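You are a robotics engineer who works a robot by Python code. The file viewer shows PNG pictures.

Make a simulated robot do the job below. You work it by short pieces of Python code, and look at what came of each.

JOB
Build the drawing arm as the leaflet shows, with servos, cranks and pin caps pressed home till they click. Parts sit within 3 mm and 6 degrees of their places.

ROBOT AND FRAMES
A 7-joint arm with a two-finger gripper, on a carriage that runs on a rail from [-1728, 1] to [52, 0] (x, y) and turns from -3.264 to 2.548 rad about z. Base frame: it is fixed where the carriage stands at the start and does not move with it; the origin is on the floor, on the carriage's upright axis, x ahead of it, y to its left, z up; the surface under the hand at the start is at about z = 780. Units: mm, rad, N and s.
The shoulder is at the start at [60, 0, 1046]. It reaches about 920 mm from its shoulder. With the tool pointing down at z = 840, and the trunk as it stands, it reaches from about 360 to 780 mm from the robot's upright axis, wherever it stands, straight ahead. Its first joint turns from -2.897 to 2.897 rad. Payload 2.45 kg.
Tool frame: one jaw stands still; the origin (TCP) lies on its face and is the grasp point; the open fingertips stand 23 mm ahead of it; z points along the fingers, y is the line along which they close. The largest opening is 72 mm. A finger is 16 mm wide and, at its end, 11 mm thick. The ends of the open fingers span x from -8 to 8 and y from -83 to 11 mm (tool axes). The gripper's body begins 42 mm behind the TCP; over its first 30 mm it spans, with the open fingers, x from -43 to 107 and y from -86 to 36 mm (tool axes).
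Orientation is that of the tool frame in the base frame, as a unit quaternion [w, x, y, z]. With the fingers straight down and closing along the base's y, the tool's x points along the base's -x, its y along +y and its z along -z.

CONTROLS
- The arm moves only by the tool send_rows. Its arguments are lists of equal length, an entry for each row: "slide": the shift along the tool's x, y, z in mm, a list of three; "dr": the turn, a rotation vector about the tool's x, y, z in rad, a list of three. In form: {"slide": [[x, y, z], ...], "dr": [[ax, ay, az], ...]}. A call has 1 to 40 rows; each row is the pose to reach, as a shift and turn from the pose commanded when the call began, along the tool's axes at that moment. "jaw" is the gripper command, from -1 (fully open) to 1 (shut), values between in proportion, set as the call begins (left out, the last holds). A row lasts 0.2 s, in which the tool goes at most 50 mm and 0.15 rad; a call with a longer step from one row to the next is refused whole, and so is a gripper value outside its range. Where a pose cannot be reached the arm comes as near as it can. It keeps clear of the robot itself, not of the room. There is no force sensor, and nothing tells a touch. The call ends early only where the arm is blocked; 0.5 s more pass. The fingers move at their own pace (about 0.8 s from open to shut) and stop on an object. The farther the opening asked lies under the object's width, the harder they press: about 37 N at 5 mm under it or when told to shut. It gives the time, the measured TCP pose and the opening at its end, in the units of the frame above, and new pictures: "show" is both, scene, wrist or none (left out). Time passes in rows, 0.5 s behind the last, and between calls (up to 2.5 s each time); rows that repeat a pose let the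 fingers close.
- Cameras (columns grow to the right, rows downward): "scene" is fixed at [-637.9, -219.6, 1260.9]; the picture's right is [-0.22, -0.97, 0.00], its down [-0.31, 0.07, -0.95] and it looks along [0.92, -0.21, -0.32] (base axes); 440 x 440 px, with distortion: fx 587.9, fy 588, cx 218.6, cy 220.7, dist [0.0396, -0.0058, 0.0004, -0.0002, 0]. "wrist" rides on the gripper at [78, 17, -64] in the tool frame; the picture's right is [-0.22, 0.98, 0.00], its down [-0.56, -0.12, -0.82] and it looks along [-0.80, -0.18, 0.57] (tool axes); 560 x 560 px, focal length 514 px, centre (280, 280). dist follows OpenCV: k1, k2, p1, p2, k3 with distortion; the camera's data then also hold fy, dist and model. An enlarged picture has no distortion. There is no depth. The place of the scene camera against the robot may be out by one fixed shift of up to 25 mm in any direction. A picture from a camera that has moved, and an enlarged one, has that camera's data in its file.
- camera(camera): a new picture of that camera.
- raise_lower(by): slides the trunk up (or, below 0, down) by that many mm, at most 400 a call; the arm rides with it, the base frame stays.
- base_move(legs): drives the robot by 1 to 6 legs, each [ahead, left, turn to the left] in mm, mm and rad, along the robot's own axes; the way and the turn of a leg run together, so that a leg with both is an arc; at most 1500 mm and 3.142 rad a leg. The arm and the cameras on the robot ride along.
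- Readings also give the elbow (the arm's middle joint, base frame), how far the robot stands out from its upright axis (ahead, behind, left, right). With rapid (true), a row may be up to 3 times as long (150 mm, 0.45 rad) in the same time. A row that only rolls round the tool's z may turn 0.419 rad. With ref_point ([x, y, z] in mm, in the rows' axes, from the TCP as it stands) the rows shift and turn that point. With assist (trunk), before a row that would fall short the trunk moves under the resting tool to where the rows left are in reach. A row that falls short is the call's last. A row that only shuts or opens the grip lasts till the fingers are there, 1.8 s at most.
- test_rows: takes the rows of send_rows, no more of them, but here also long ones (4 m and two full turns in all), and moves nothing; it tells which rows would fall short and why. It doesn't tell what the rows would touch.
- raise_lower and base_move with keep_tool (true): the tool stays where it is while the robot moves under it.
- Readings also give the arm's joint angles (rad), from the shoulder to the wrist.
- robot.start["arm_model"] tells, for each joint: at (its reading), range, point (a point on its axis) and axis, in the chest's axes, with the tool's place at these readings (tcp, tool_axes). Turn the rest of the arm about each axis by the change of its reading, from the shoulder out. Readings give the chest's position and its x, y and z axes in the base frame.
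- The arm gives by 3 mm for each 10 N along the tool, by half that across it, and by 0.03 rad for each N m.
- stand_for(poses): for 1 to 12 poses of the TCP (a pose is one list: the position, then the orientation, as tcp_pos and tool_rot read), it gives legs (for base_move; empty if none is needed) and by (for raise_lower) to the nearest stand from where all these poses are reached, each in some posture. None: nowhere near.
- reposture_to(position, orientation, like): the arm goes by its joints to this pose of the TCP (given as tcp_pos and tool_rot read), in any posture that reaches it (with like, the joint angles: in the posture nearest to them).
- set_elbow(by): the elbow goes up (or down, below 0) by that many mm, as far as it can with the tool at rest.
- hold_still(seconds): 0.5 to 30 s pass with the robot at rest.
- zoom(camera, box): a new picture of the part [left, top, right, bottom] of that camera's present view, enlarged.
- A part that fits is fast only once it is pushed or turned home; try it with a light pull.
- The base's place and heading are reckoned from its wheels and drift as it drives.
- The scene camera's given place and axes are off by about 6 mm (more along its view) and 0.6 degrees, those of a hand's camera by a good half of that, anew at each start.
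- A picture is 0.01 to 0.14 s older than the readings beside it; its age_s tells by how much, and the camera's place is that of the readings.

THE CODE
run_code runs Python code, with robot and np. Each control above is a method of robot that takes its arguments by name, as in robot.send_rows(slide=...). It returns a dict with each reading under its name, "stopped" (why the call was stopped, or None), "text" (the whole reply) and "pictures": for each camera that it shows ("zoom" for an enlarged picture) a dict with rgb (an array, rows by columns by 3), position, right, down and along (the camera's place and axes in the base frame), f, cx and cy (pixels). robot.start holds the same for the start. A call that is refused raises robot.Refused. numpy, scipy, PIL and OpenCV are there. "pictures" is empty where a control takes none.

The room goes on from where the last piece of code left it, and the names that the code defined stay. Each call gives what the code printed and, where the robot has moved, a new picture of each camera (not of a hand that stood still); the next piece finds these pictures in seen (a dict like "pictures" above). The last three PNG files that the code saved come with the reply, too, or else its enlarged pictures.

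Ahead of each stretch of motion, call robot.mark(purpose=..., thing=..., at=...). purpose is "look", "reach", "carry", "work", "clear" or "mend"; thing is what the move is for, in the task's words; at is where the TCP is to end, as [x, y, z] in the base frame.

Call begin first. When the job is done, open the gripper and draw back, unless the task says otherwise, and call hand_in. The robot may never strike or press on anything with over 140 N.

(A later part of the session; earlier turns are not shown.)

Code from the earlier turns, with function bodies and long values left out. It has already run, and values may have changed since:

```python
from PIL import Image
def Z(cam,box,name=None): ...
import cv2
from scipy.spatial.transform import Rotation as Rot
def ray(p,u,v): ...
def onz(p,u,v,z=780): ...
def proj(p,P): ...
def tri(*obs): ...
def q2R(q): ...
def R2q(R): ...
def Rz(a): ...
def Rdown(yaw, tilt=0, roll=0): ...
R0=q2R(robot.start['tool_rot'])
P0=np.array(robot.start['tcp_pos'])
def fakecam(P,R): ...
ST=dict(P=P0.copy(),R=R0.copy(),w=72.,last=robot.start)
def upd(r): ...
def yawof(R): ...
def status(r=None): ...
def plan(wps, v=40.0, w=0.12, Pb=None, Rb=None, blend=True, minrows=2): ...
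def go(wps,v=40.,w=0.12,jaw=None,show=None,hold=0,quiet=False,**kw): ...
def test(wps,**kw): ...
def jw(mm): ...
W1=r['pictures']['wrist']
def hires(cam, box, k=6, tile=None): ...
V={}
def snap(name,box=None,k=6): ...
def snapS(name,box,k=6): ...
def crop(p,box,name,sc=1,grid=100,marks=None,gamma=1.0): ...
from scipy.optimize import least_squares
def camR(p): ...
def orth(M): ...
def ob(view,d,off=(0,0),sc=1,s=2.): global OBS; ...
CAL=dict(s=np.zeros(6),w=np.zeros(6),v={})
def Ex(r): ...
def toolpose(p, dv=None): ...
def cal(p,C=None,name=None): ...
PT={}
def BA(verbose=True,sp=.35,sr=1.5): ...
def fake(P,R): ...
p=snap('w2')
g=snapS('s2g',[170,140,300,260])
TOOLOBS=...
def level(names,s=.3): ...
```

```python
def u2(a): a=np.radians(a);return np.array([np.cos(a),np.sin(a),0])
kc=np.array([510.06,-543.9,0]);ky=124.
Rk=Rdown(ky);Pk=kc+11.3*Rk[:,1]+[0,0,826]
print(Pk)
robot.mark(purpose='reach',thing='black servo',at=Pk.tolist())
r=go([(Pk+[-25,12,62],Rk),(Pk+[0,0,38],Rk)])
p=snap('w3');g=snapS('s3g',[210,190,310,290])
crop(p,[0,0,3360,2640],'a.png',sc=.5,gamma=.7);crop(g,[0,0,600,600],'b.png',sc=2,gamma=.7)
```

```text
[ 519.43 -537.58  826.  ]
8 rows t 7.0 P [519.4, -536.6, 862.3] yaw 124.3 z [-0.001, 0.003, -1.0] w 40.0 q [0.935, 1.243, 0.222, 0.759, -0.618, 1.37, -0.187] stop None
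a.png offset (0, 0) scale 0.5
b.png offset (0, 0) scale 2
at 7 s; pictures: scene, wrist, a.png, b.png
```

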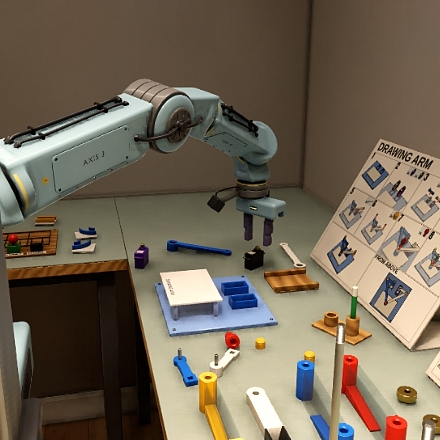

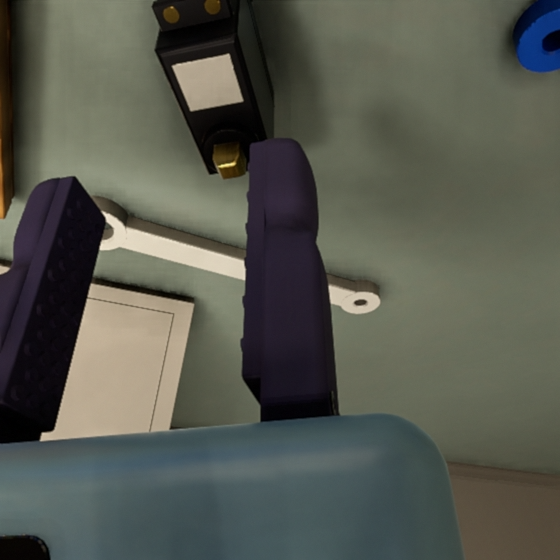

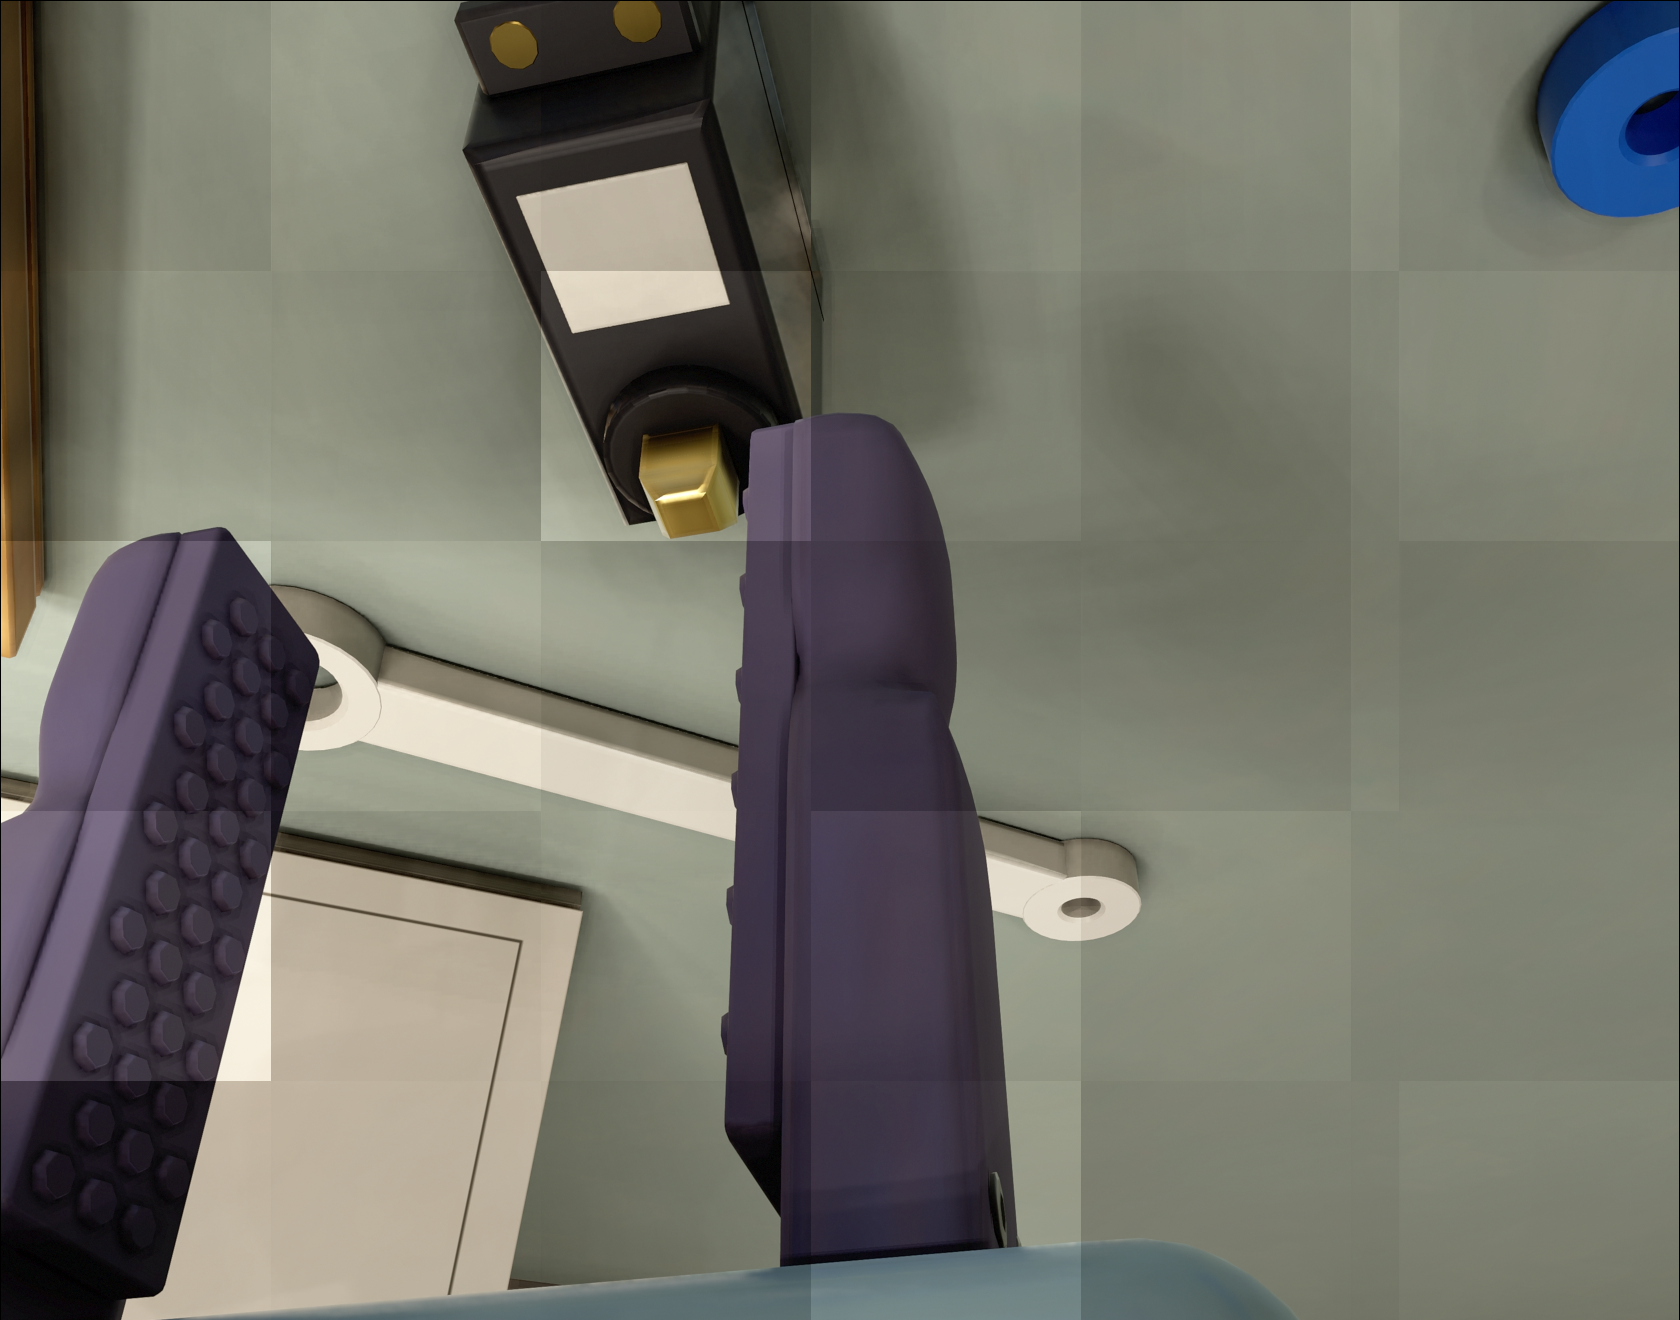

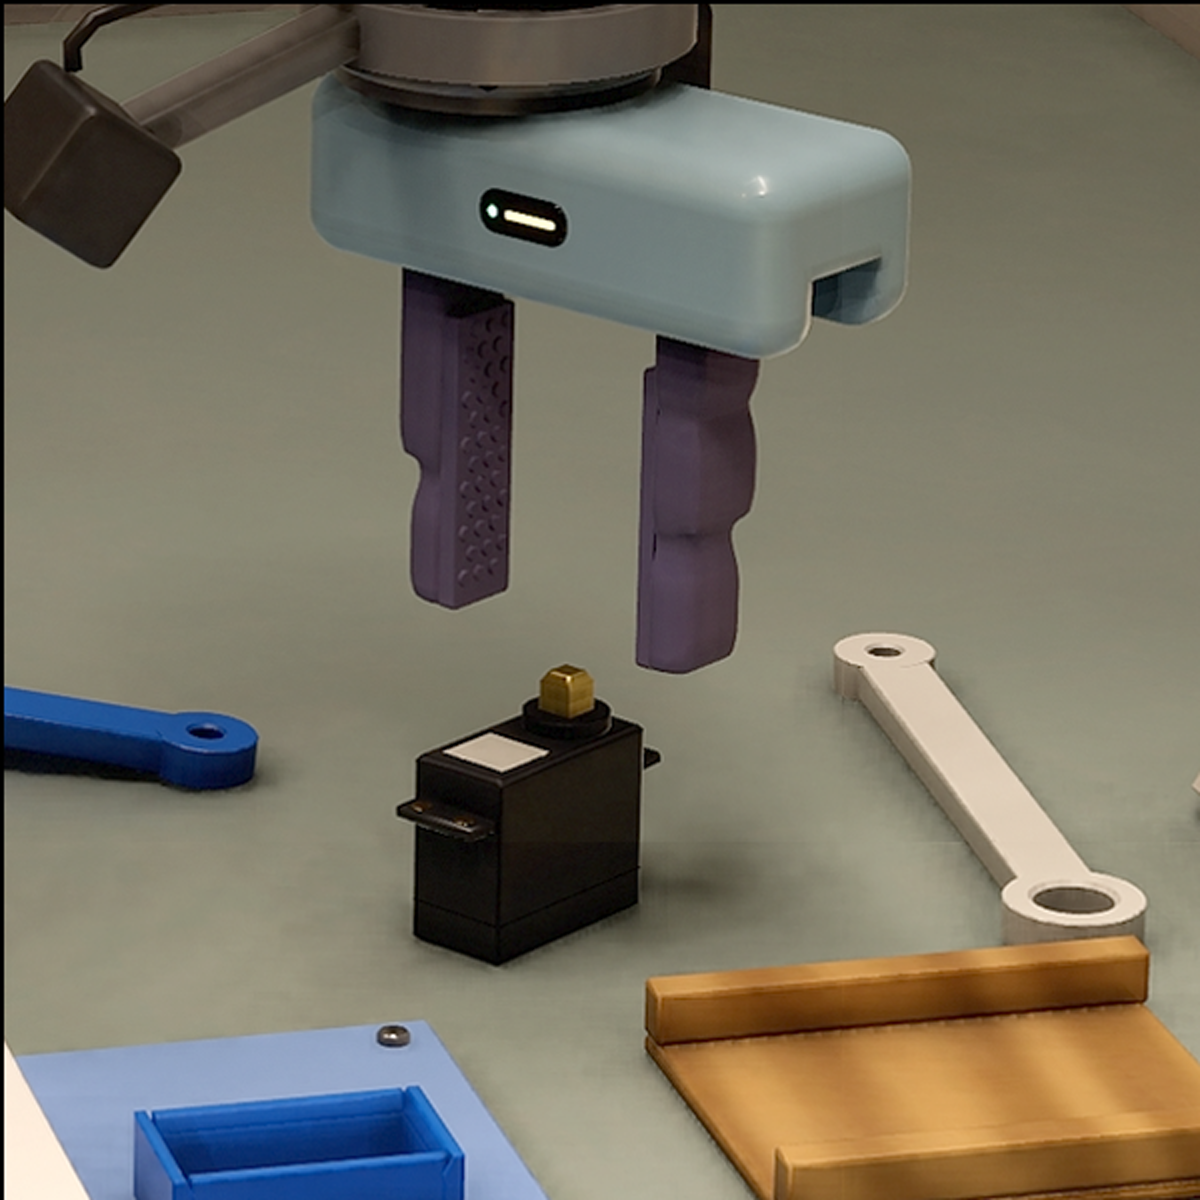

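```python
print('pred',{k:(proj(cal('w3'),PT[k])/2).round().tolist() for k in ('kl1','kl2','kl3','kl4','kshaft','kd1','kd2','wsm','lfBL','lfiBL')})
ob('w3',dict(kl1=(687,162.5),kl2=(730,303),kl3=(572.5,333),kl4=(516,197),kshaft=(689,517),kd1=(637,19),kd2=(514,45),wsm=(1082,908),lfBL=(582,911),lfiBL=(522,941)),(0,0),.5,3)
TOOLOBS+=[('s3g','w3',(8,.3,23),453/2,610/2,2.5),('s3g','w3',(-8,.3,23),508/2,589/2,2.5),('s3g','w3',(8,-40.3,23),637/2,665/2,2.5)]
BA(False)
for k in ('kl1','kl2','kl3','kl4','kshaft','kb1','kb2','kb3','BtFL','BtNR','PtFL','PtNR'): print(k,PT[k])
c=cal('w3');print(c['P'],yawof(c['R']),CAL['v'])
lab=np.mean([PT['kl%d'%i] for i in (1,2,3,4)],0);ax=(PT['kl2']+PT['kl3']-PT['kl1']-PT['kl4']);print(lab,np.degrees(np.arctan2(ax[1],ax[0])),PT['kshaft']-lab)
for k in ('kl1','kl2','kl3','kl4','kshaft','kb1','kb2','kb3'): print(k,c['R'].T@(PT[k]-c['P']))
```

```text
pred {'kl1': [669.0, 159.0], 'kl2': [713.0, 300.0], 'kl3': [557.0, 332.0], 'kl4': [498.0, 194.0], 'kshaft': [670.0, 517.0], 'kd1': [625.0, 11.0], 'kd2': [490.0, 37.0], 'wsm': [1075.0, 911.0], 'lfBL': [581.0, 912.0], 'lfiBL': [517.0, 942.0]}
cost 23.106473146071227 n 129
scene [10.13 17.17  7.4  16.39  1.75 -4.9 ] sd [1.76 1.5  1.24 1.12 1.46 2.1 ]
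wrist [0.72 4.71 0.34 1.95 8.35 2.78] sd [0.47 0.43 0.51 1.52 1.42 2.06]
kl1 [ 508.12 -527.08  816.81]
kl2 [ 515.24 -537.74  816.91]
kl3 [ 503.72 -545.73  816.69]
kl4 [ 496.49 -534.9   816.75]
kshaft [ 516.86 -552.67  827.2 ]
kb1 [ 508.36 -522.32  781.76]
kb2 [ 491.79 -533.28  781.74]
kb3 [ 514.35 -566.48  781.88]
BtFL [ 395.3  -444.    803.36]
BtNR [ 367.48 -491.77  803.47]
PtFL [ 335.23 -443.97  803.3 ]
PtNR [ 307.46 -491.76  803.53]
[ 518.88 -537.33  864.16] 124.243597618484 {'w0': array([-0.  ,  0.06, -0.04, -0.54,  1.01,  0.08]), 'w1': array([-0.06, -0.22,  0.06,  0.95, -1.21,  0.74]), 'w2': array([ 0.13,  0.14, -0.11, -0.67,  0.25, -1.47]), 'w3': array([-0.07,  0.  ,  0.09, -0.25, -0.07,  0.01])}
[ 505.89 -536.36  816.79] -56.27187156131453 [ 10.97 -16.31  10.41]
kl1 [14.45 -3.14 47.37]
kl2 [ 1.63 -3.26 47.25]
kl3 [  1.5  -17.28  47.46]
kl4 [ 14.52 -17.16  47.43]
kshaft [-11.61 -10.31  36.93]
kb1 [18.18 -0.28 82.43]
kb2 [ 18.45 -20.14  82.44]
kb3 [-21.7  -20.18  82.23]
at 7 s; pictures: none, as the robot has not moved
```

```python
r=robot.camera(camera='wrist');print(r['text']);print([k for k in r])
pw=r['pictures']['wrist'];print(toolpose(pw)[0],pw['position'],V['w3']['position'],seen['wrist']['position'])
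r=robot.test_rows(slide=[[0,0,1]],dr=[[0,0,0]]);print(r)
for n in ('w0','w1','w2','w3'): print(n,V[n]['P'],toolpose(V[n])[0],Rot.from_matrix(V[n]['R'].T@toolpose(V[n])[1]).as_rotvec()*1000)
```

```text
taken
['stopped', 'text', 'taken', 'pictures']
[ 518.95 -537.33  864.07] [ 489.8 -463.9  928.6] [ 489.8 -463.9  928.6] [ 489.8 -463.9  928.6]
{'stopped': None, 'text': 'every row is in reach', 'every row is in reach': '', 'pictures': {}}
w0 [-257.2 -425.2 1111.1] [-256.96 -425.02 1111.46] [ 0.47 -1.19  0.  ]
w1 [ 151.6 -398.1 1131.1] [ 151.37 -398.05 1130.7 ] [-0.47  1.19 -0.  ]
w2 [ 304.1 -445.4  953.4] [ 303.05 -445.82  954.99] [1.34 0.68 1.87]
w3 [ 519.4 -536.6  862.3] [ 518.95 -537.33  864.07] [ 0.69 -0.85  1.09]
at 7 s; pictures: scene, wrist
```

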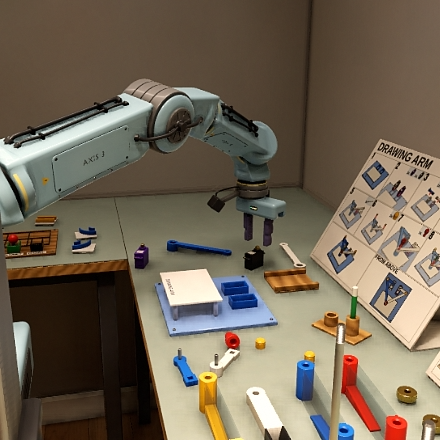

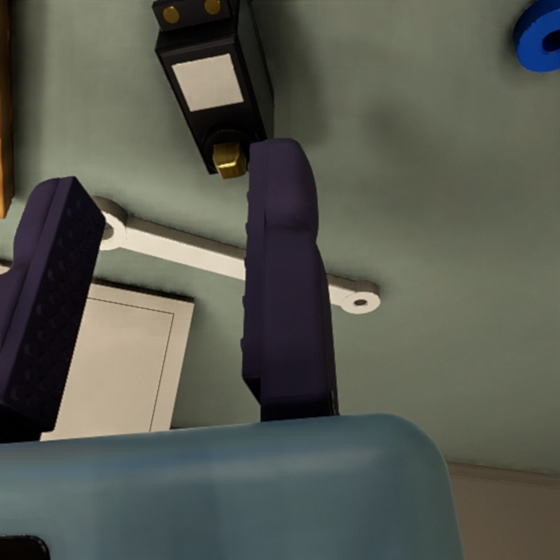

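```python
print(W1['position'],V['w1']['position'])
r=robot.hold_still(seconds=0.5);print(r['text'])
pw=robot.camera(camera='wrist')['pictures']['wrist'];print(toolpose(pw)[0],pw['position'])
```

```text
[ 121.9 -312.5 1177.8] [ 121.9 -312.5 1177.8]
clock: 7.5
tcp_pos: [519.3, -536.6, 862.4]
tool_rot: [-0.001, 0.467, 0.884, 0.001]
gripper_width: 40.0
joint angles: [0.937, 1.241, 0.223, 0.763, -0.618, 1.368, -0.185]
elbow: [302.3, -313.6, 1142.3]
trunk travel left (down, up): [-529.0, 61.0]
robot x, y, heading: [-3.8, -0.9, 0.0]
stands out: [581.0, 1938.0, 219.0, 599.0]
chest position: [1.2, 1.0, 1044.8]
chest axes: [[1.0, 0.0, 0.0], [0.0, 1.0, 0.0], [0.0, 0.0, 1.0]]
[ 518.88 -537.36  864.22] [ 489.7 -463.9  928.7]
at 7 s; pictures: scene, wrist
```

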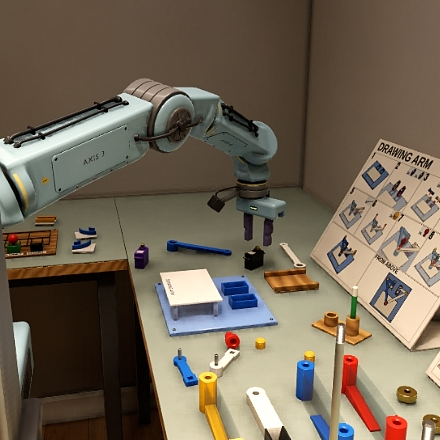

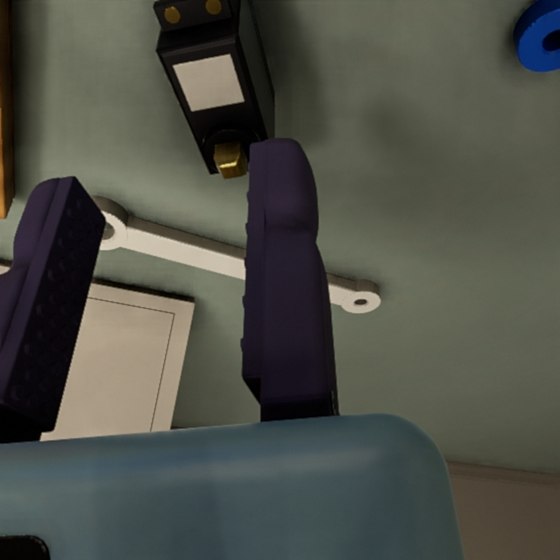

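```python
LOG=[]
def upd(r):
    ST['Pr']=np.array(r['tcp_pos']);ST['Rr']=q2R(r['tool_rot']);ST['w']=r['gripper_width'];ST['last']=r
    pw=r['pictures'].get('wrist') or robot.camera(camera='wrist')['pictures']['wrist']
    ST['P'],ST['R']=toolpose(pw)
    LOG.append((ST['P'].copy(),ST['R'].copy(),ST['Pr'].copy(),ST['Rr'].copy()))
    return r
def status(r=None):
    r=r or ST['last']
    print('t',r['clock'],'P',ST['P'],'read',r['tcp_pos'],'yaw %.2f'%yawof(ST['R']),'z',np.round(ST['R'][:,2],4).tolist(),'w',r['gripper_width'],'q',r['joint angles'],'stop',r['stopped'])
def grip(mm=None,rows=1):
    r=upd(robot.send_rows(slide=[[0,0,0]]*rows,dr=[[0,0,0]]*rows,jaw=1.0 if mm is None else jw(mm)));status(r);return r
upd(r)
Pg=ST['P']+ST['R']@np.array([-1.7,1.0,39.4]);print(Pg)
robot.mark(purpose='reach',thing='black servo',at=Pg.tolist())
go([(Pg,Rdown(123.8))],v=15)
grip()
p=snap('w4',[0,0,400,440]);g=snapS('s4g',[220,210,300,290])
crop(p,[0,0,2400,2640],'a.png',sc=.5,gamma=.7);crop(g,[0,0,480,480],'b.png',sc=2,gamma=.7)
```

```text
[ 520.65 -538.16  824.82]
5 rows t 8.8 P [ 521.22 -537.3   826.22] read [521.8, -537.7, 823.9] yaw 123.89 z [-0.0021, 0.0018, -1.0] w 40.0 q [0.93, 1.311, 0.216, 0.724, -0.604, 1.326, -0.164] stop None
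t 9.5 P [ 521.35 -537.05  825.76] read [521.9, -537.5, 824.2] yaw 123.77 z [-0.0024, -0.0043, -1.0] w 18.6 q [0.929, 1.307, 0.215, 0.733, -0.604, 1.316, -0.157] stop None
a.png offset (0, 0) scale 0.5
b.png offset (0, 0) scale 2
at 10 s; pictures: scene, wrist, a.png, b.png
```

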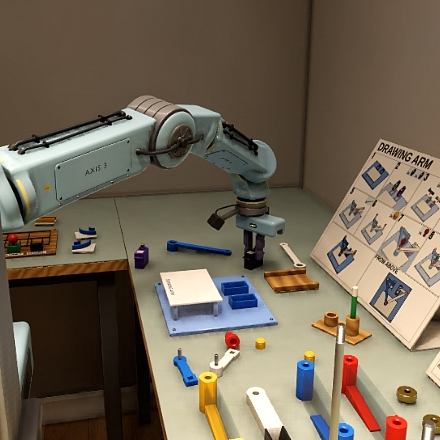

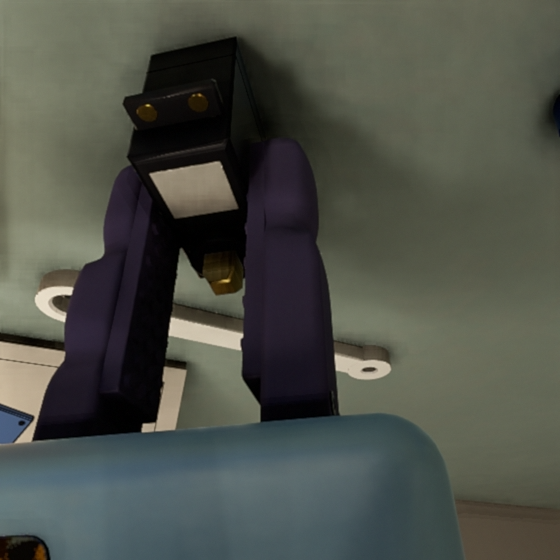

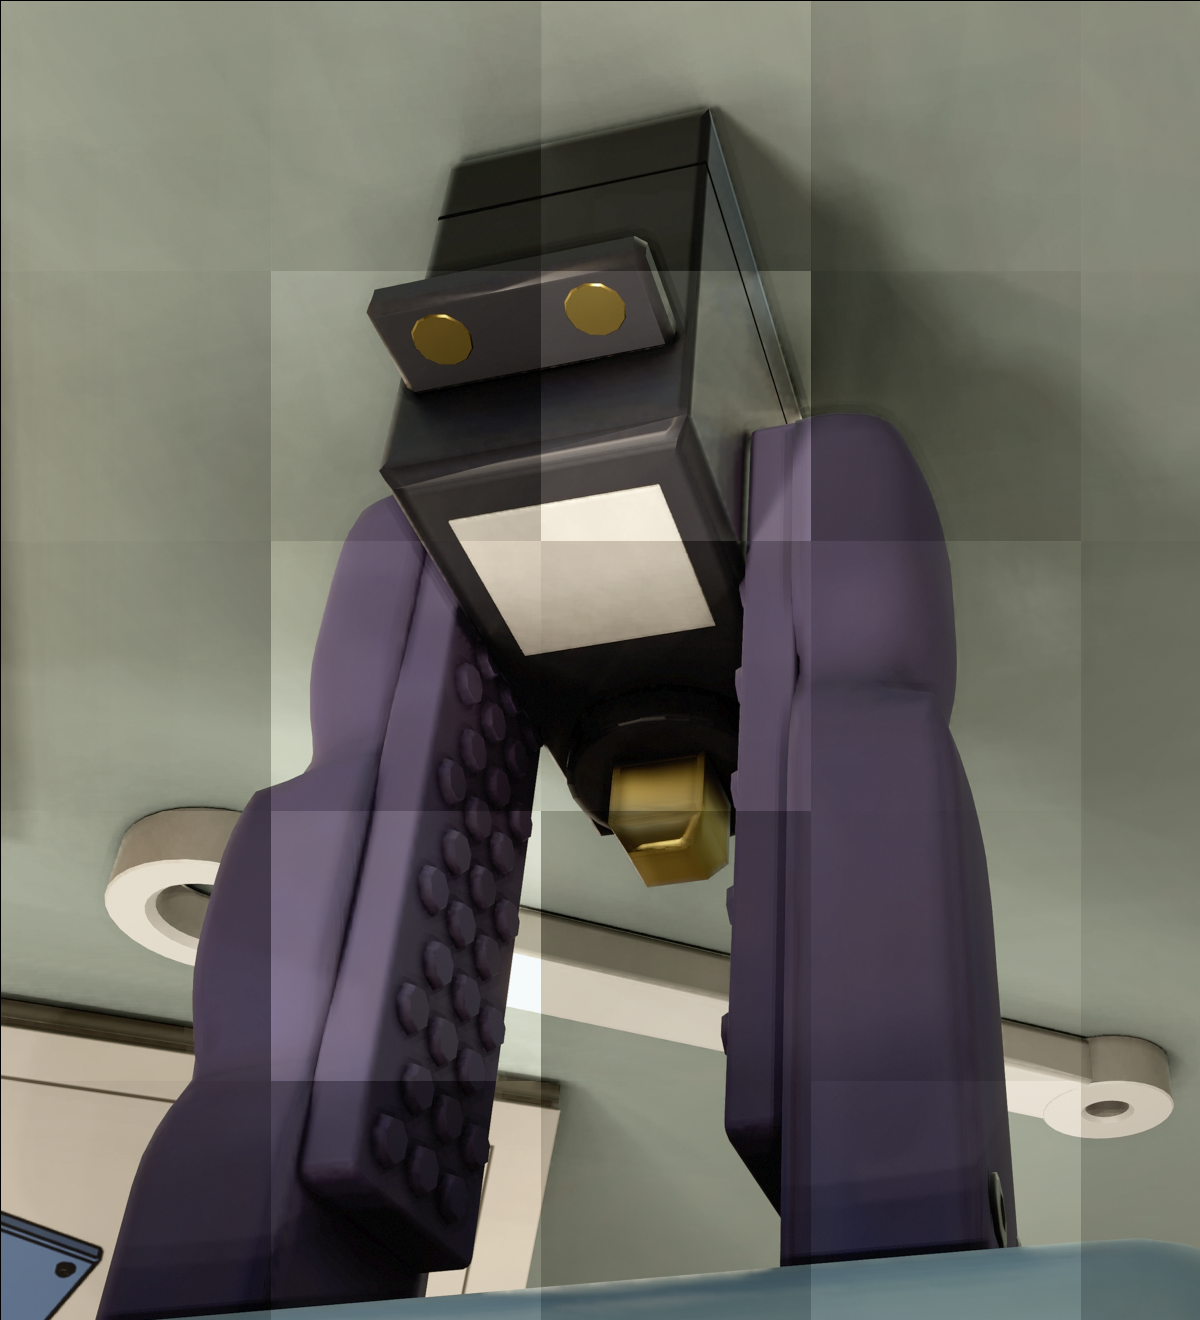

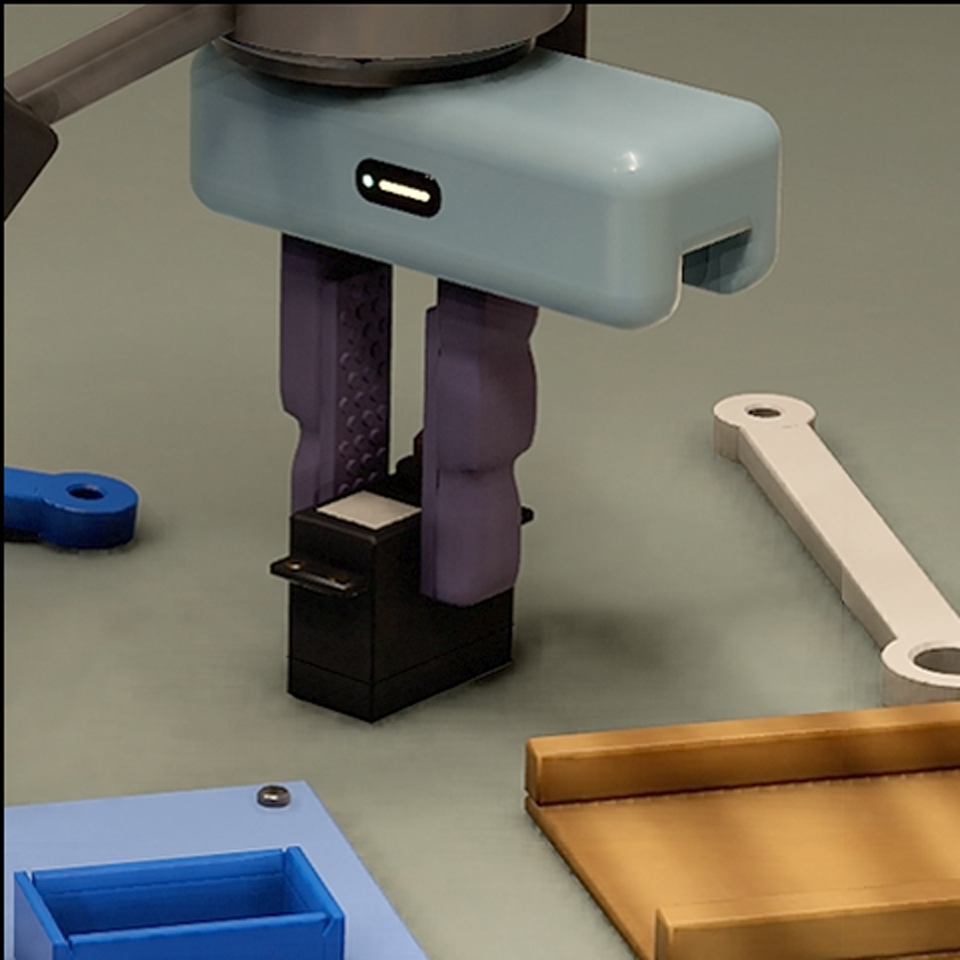

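```python
c=cal('w3');print([c['R'].T@(PT[k]-c['P'])-[-1.7,-10.2,82.4] for k in('kd1','kd2')])
# servo model: x toward label end, y, z as tool (down), origin at bottom centre
SV=dict(kl1=(16.2,7,-35.05),kl2=(3.3,7,-35.05),kl3=(3.3,-7,-35.05),kl4=(16.2,-7,-35.05),kshaft=(-9.9,0,-45.5),kb1=(20,10,0),kb2=(20,-10,0),kb3=(-20,-10,0))
d=np.mean([c['R'].T@(PT[k]-c['P'])-[-1.7,-10.2,82.4] for k in('kd1','kd2')],0);SV['kd1']=(d[0],5.5,d[2]);SV['kd2']=(d[0],-5.5,d[2])
def toolcam(p):
    c=cal(p);q=dict(c);q['position']=c['R'].T@(c['position']-c['P'])
    for k in('right','down','along'):q[k]=c['R'].T@c[k]
    return q
def pnp(obs,model,t0,R0_=np.eye(3),sr=(.02,.02,.02),st=(20,20,20)):
    # obs: list of (cam, {name:(u,v)}, scale, offset)
    def res(x):
        R=R0_@Ex(x[3:]);o=[]
        for cam,d,sc,off in obs:
            o.append(((proj(cam,np.array([model[k] for k in d])@R.T+x[:3])-(np.array(list(d.values()))/sc+off))/2.5).ravel())
        return np.concatenate(o+[x[3:]/sr,(x[:3]-t0)/st])
    s=least_squares(res,np.concatenate([t0,[0,0,0]]),loss='soft_l1',f_scale=2)
    print('t',s.x[:3],'rot deg',np.degrees(s.x[3:]),'res',(s.fun[:-6]*2.5).round(0))
    return s.x[:3],R0_@Ex(s.x[3:])
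tk,Rk_=pnp([(toolcam('w4'),dict(kl1=(658.5,484),kl2=(715,625),kl3=(526,656),kl4=(448,521),kd1=(595,309),kd2=(442,339),kb1=(710,109),kshaft=(671,865)),.5,(0,0))],SV,np.array([0,-10,43.]))
```

```text
[array([ 23.85,   5.04, -27.23]), array([ 23.94,  -4.96, -27.19])]
t [-0.35 -9.42 44.47] rot deg [-0.08  0.03 -0.57] res [ -2.   0.   3.  -4.  -0.  -4.   1.   2.  15.  -2. -11.   5.   0.   1.  -2.   2.]
at 10 s; pictures: none, as the robot has not moved
```

```python
SV['kd1']=(23.9,5,-27.2);SV['kd2']=(23.9,-5,-27.2)
tk,Rk_=pnp([(toolcam('w4'),dict(kl1=(658.5,484),kl2=(715,625),kl3=(526,656),kl4=(448,521),kd1=(595,309),kd2=(442,339),kb1=(710,109),kshaft=(671,865)),.5,(0,0))],SV,np.array([0,-10,43.]))
SB=np.mean([PT[k] for k in('BtFL','BtFR','BtNL','BtNR')],0);SP=(PT['PtFL']+PT['PtNR'])/2;print(SB,SP)
def place(Pw,Rw,t,Rt):
    # tool pose that brings a held thing (pose t,Rt in tool) to Pw,Rw
    R=Rw@Rt.T;return np.array(Pw)-R@t,R
Pp,Rp=place(SB+[0,0,5],Rdown(90),tk,Rk_);print(Pp,yawof(Rp))
robot.mark(purpose='carry',thing='black servo',at=Pp.tolist())
P=ST['P']
go([(P+[-3,2,28],ST['R']),((P+Pp)/2*[1,1,0]+[0,0,880],Rdown(106)),(Pp+[3,-1,14],Rp),(Pp,Rp)],v=35)
p=snap('w5',[0,0,560,300]);g=snapS('s5g',[205,230,285,320])
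crop(p,[400,0,2400,1500],'a.png',sc=.8,gamma=.7);crop(g,[0,0,480,540],'b.png',sc=2.5,gamma=.7)
```

```text
t [-0.21 -9.43 44.28] rot deg [ 0.04  0.01 -0.51] res [-2.  0.  3. -3. -1. -3.  0.  2. -0. -1.  2.  1. -1. -0. -2.  3.]
[ 381.46 -467.99  803.38] [ 321.34 -467.86  803.42]
[ 390.86 -467.86  852.67] 89.48724877016508
8 rows t 11.6 P [ 390.34 -468.93  851.25] read [390.4, -470.2, 851.2] yaw 89.49 z [-0.0005, 0.0022, -1.0] w 18.6 q [1.044, 0.916, 0.138, 1.566, -0.377, 0.785, 0.55] stop None
a.png offset (400, 0) scale 0.8
b.png offset (0, 0) scale 2.5
at 12 s; pictures: scene, wrist, a.png, b.png
```

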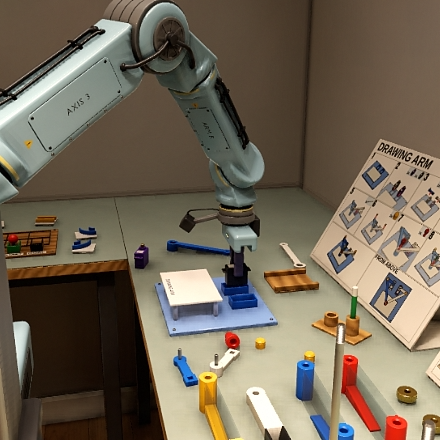

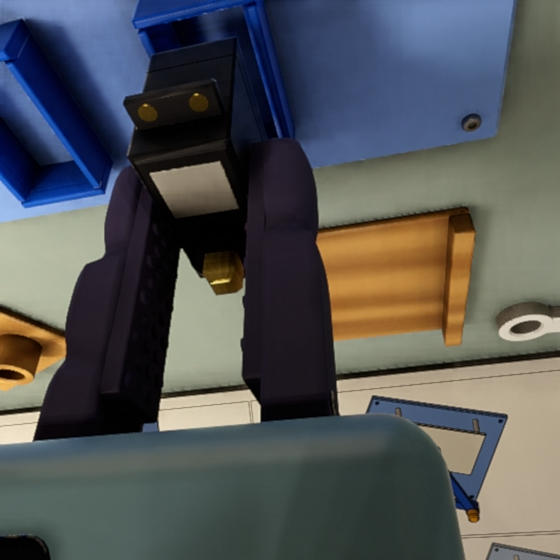

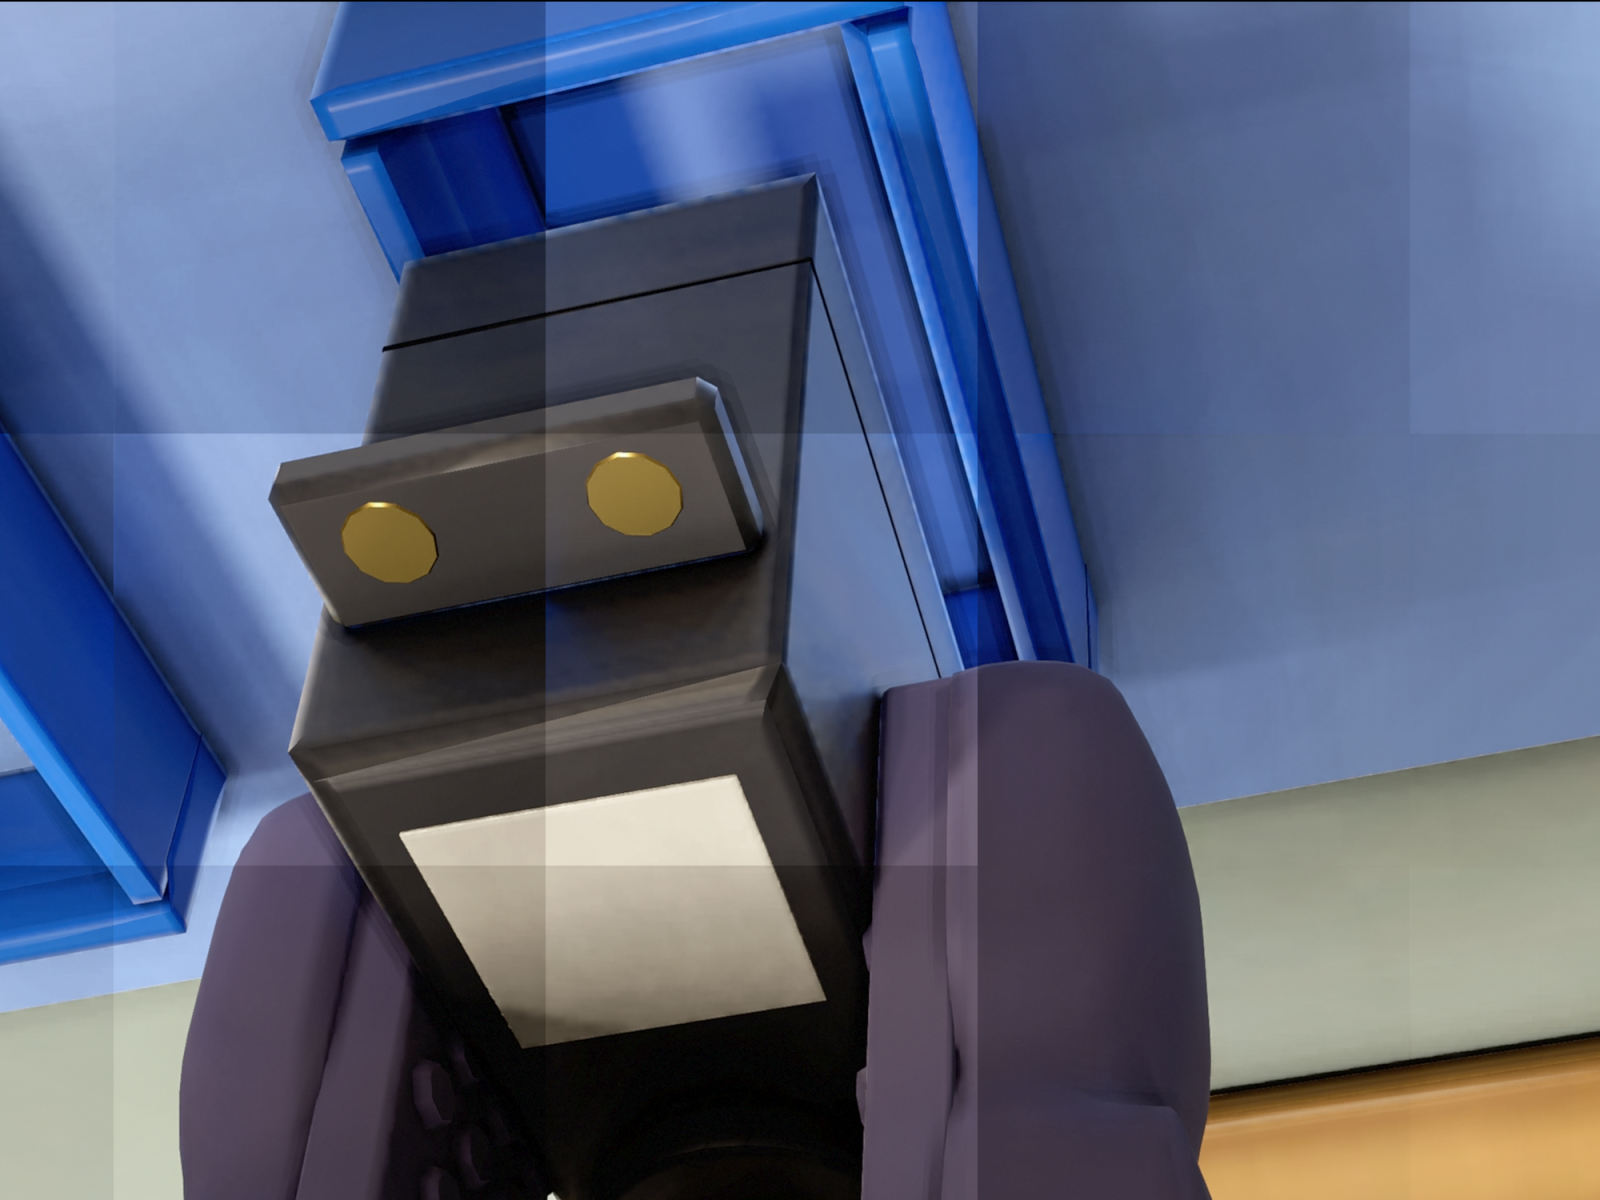

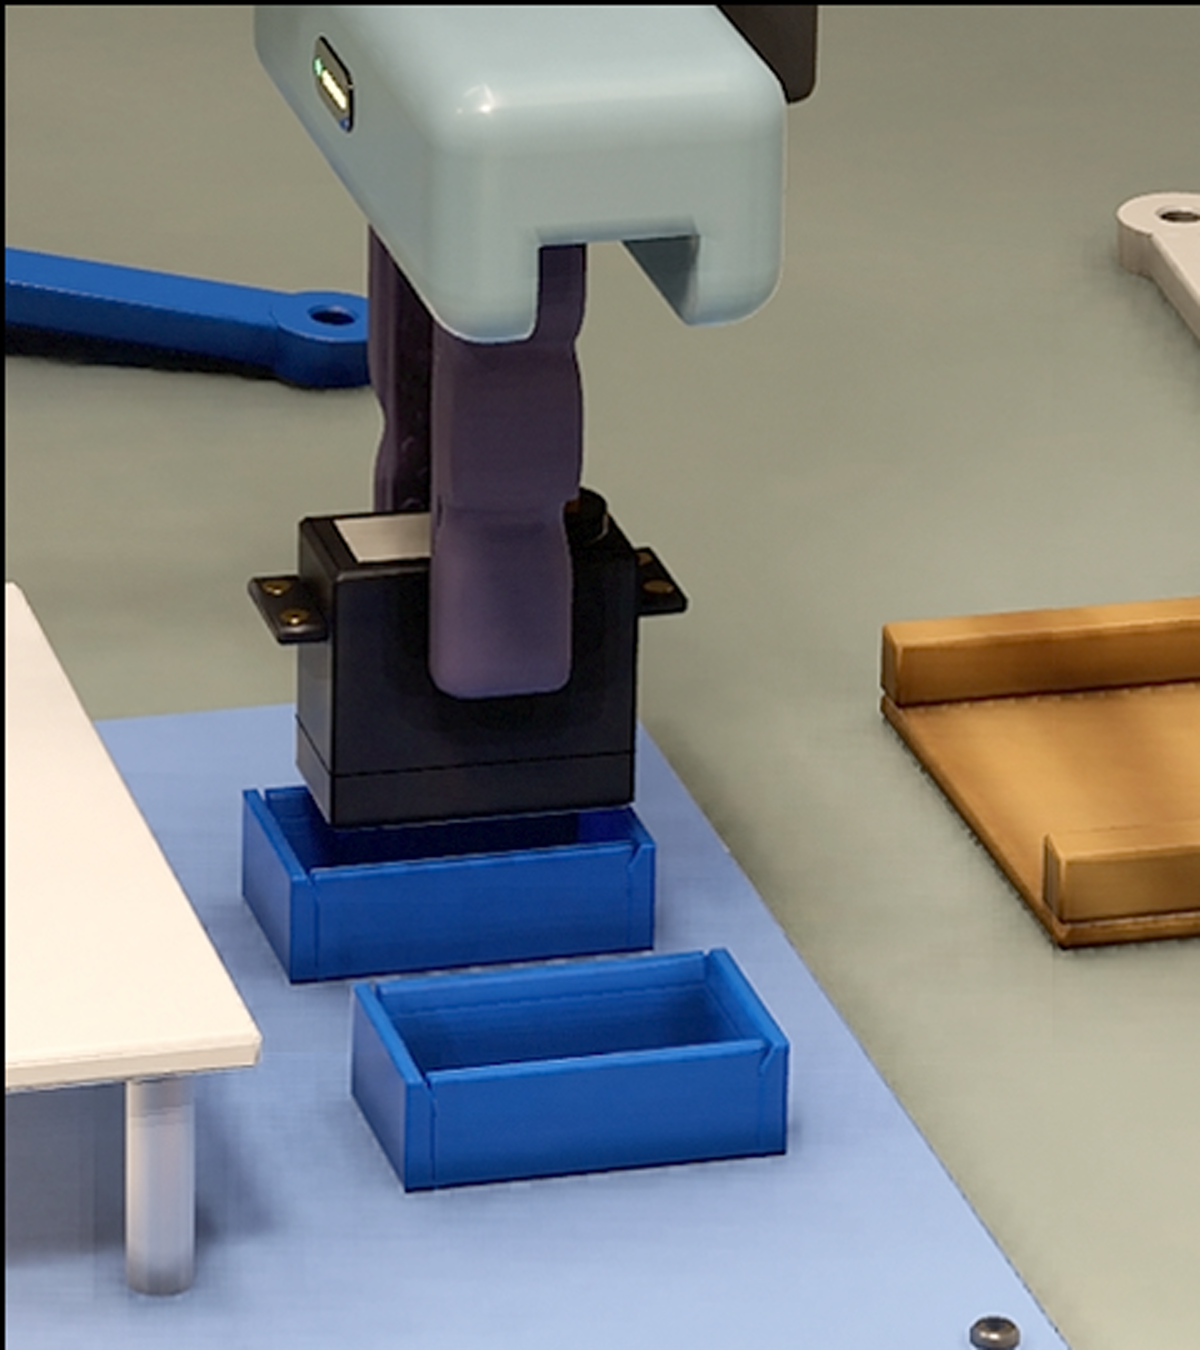

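```python
def predict(view,names=None,box=None):
    c=cal(view);H,W=V[view]['rgb'].shape[:2];out={}
    for k in (names or PT):
        if (PT[k]-c['position'])@c['along']<20: continue
        uv=proj(c,PT[k])
        if 0<uv[0]<W and 0<uv[1]<H: out[k]=uv
    return out
def sheet(view,pts,name,half=60,sc=2,cols=6,gamma=.7):
    # contact sheet of patches round predicted points (cross = prediction)
    im=cv2.copyMakeBorder(V[view]['rgb'],half,half,half,half,cv2.BORDER_CONSTANT);T=[]
    for k,uv in pts.items():
        x,y=int(round(uv[0])),int(round(uv[1]));t=im[y:y+2*half,x:x+2*half]
        t=(255*(t/255.)**gamma).astype(np.uint8);t=np.ascontiguousarray(cv2.resize(t,None,fx=sc,fy=sc,interpolation=cv2.INTER_CUBIC))
        cv2.drawMarker(t,(half*sc,half*sc),(0,255,0),cv2.MARKER_CROSS,12,1);cv2.putText(t,k,(3,14),0,.5,(255,255,0),1);cv2.rectangle(t,(0,0),(t.shape[1]-1,t.shape[0]-1),(255,255,255));T.append(t)
    while len(T)%cols:T.append(np.zeros_like(T[0]))
    Image.fromarray(np.vstack([np.hstack(T[i:i+cols]) for i in range(0,len(T),cols)])).save(name)
    SH.update(view=view,pts={k:np.round(v) for k,v in pts.items()},half=half,sc=sc,cols=cols)
    print({k:((i%cols)*2*half*sc+half*sc,(i//cols)*2*half*sc+half*sc) for i,k in enumerate(pts)})
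def fromsheet(d,s=3):
    keys=list(SH['pts']);h=SH['half'];sc=SH['sc'];cols=SH['cols']
    for k,(u,v) in d.items():
        i=keys.index(k);c0=np.array([(i%cols)*2*h*sc+h*sc,(i//cols)*2*h*sc+h*sc])
        ob(SH['view'],{k:tuple(SH['pts'][k]+(np.array([u,v])-c0)/sc)},s=s)
SH={}
p=snap('w5',[0,0,560,440])
pr=predict('w5',['BtNL','PtFL','PtFR','PtNR','scrFR','trFL','wring','lfs','lfm','tube']);sheet('w5',pr,'a.png',cols=5)
c=cal('w5');cs=cal('s5g')
for k in('kb1','kb2','kb3'): 
    X=c['P']+c['R']@(tk+Rk_@np.array(SV[k]));print(k,X,proj(cs,X)*2.5)
for k in('BtFL','BtNL','BtNR'): print(k,proj(cs,PT[k])*2.5)
```

```text
{'BtNL': (120, 120), 'PtFL': (360, 120), 'PtFR': (600, 120), 'PtNR': (840, 120), 'scrFR': (1080, 120), 'trFL': (120, 360), 'wring': (360, 360), 'lfs': (600, 360), 'lfm': (840, 360), 'tube': (1080, 360)}
kb1 [ 390.89 -448.95  807.02] [286.84 774.85]
kb2 [ 370.89 -448.95  807.04] [323.32 837.  ]
kb3 [ 370.89 -488.95  806.95] [626.9  810.45]
BtFL [241.56 790.66]
BtNL [292.98 877.96]
BtNR [654.74 844.14]
at 12 s; pictures: a.png
```

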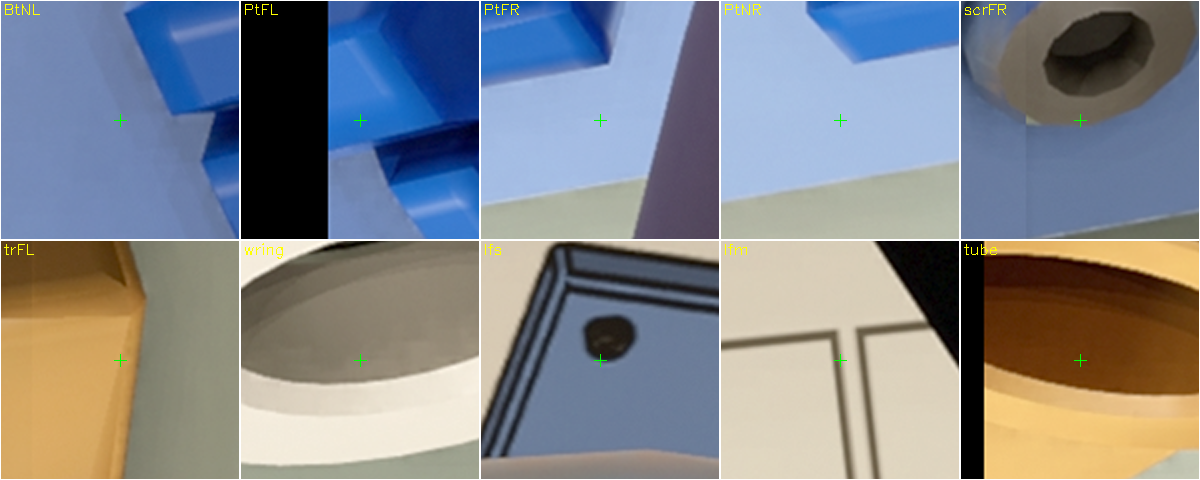

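```python
fromsheet(dict(PtFR=(610,64),PtNR=(854,64),scrFR=(1097,55),lfs=(610,338),lfm=(847,330)),3)
ob('w5',dict(BtNL=(310,100)),(400,0),.8,8)
crop(V['w5'],[2500,1600,3360,2200],'a.png');crop(V['w5'],[0,1800,600,2400],'b.png')
def T4(P,R):
    T=np.eye(4);T[:3,:3]=R;T[:3,3]=P;return T
inv=np.linalg.inv
D=[inv(T4(P0,R0))@T4((150,-400,1130),Rdown(120,-12)),inv(T4(V['w1']['P'],V['w1']['R']))@T4((305,-445,955),Rdown(135,6)),inv(T4(V['w2']['P'],V['w2']['R']))@T4(Pk+[0,0,38],Rk),
   inv(T4(*LOG[0][:2]))@T4(Pg,Rdown(123.8)),inv(T4(*LOG[2][:2]))@T4(Pp,Rp)]
CM=[T4((-257.2,-425.2,1111.1),Rdown(180))]
for d_ in D: CM.append(CM[-1]@d_)
RD={'w0':(P0,R0),'w1':(V['w1']['P'],V['w1']['R']),'w2':(V['w2']['P'],V['w2']['R']),'w3':(V['w3']['P'],V['w3']['R']),'w4':LOG[2][2:],'w5':LOG[3][2:]}
for i,n in enumerate(RD):
    P,R=toolpose(V[n]);print(n,CM[i][:3,3],'cam',P-CM[i][:3,3],'read',RD[n][0]-CM[i][:3,3],'rot',Rot.from_matrix(R@CM[i][:3,:3].T).as_rotvec()*1e3,Rot.from_matrix(RD[n][1]@CM[i][:3,:3].T).as_rotvec()*1e3)
```

```text
a.png offset (2500, 1600) scale 1
b.png offset (0, 1800) scale 1
w0 [-257.2 -425.2 1111.1] cam [0.24 0.18 0.36] read [0. 0. 0.] rot [-0.48  0.81 -2.  ] [ 0.  2. -2.]
w1 [ 149.91 -399.19 1130.81] cam [ 1.46  1.13 -0.12] read [1.69 1.09 0.29] rot [ 3.88 -3.01 -5.6 ] [ 2.62 -3.21 -5.7 ]
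w2 [ 303.01 -445.67  954.35] cam [ 0.04 -0.14  0.64] read [ 1.09  0.27 -0.95] rot [ 0.6   0.28 -6.71] [ 1.22 -1.27 -4.99]
w3 [ 518.68 -536.89  864.78] cam [ 0.27 -0.44 -0.71] read [ 0.72  0.29 -2.48] rot [ 2.83 -0.35 -0.73] [ 3.92 -0.44  0.36]
w4 [ 520.42 -537.78  825.38] cam [0.93 0.73 0.38] read [ 1.48  0.28 -1.18] rot [-1.86  1.39 -1.47] [ 0.69 -0.1  -1.05]
w5 [ 389.79 -468.82  852.23] cam [ 0.55 -0.1  -0.97] read [ 0.61 -1.38 -1.03] rot [ 0.53  2.53 -1.5 ] [-0.26  3.47 -1.  ]
at 12 s; pictures: a.png, b.png
```

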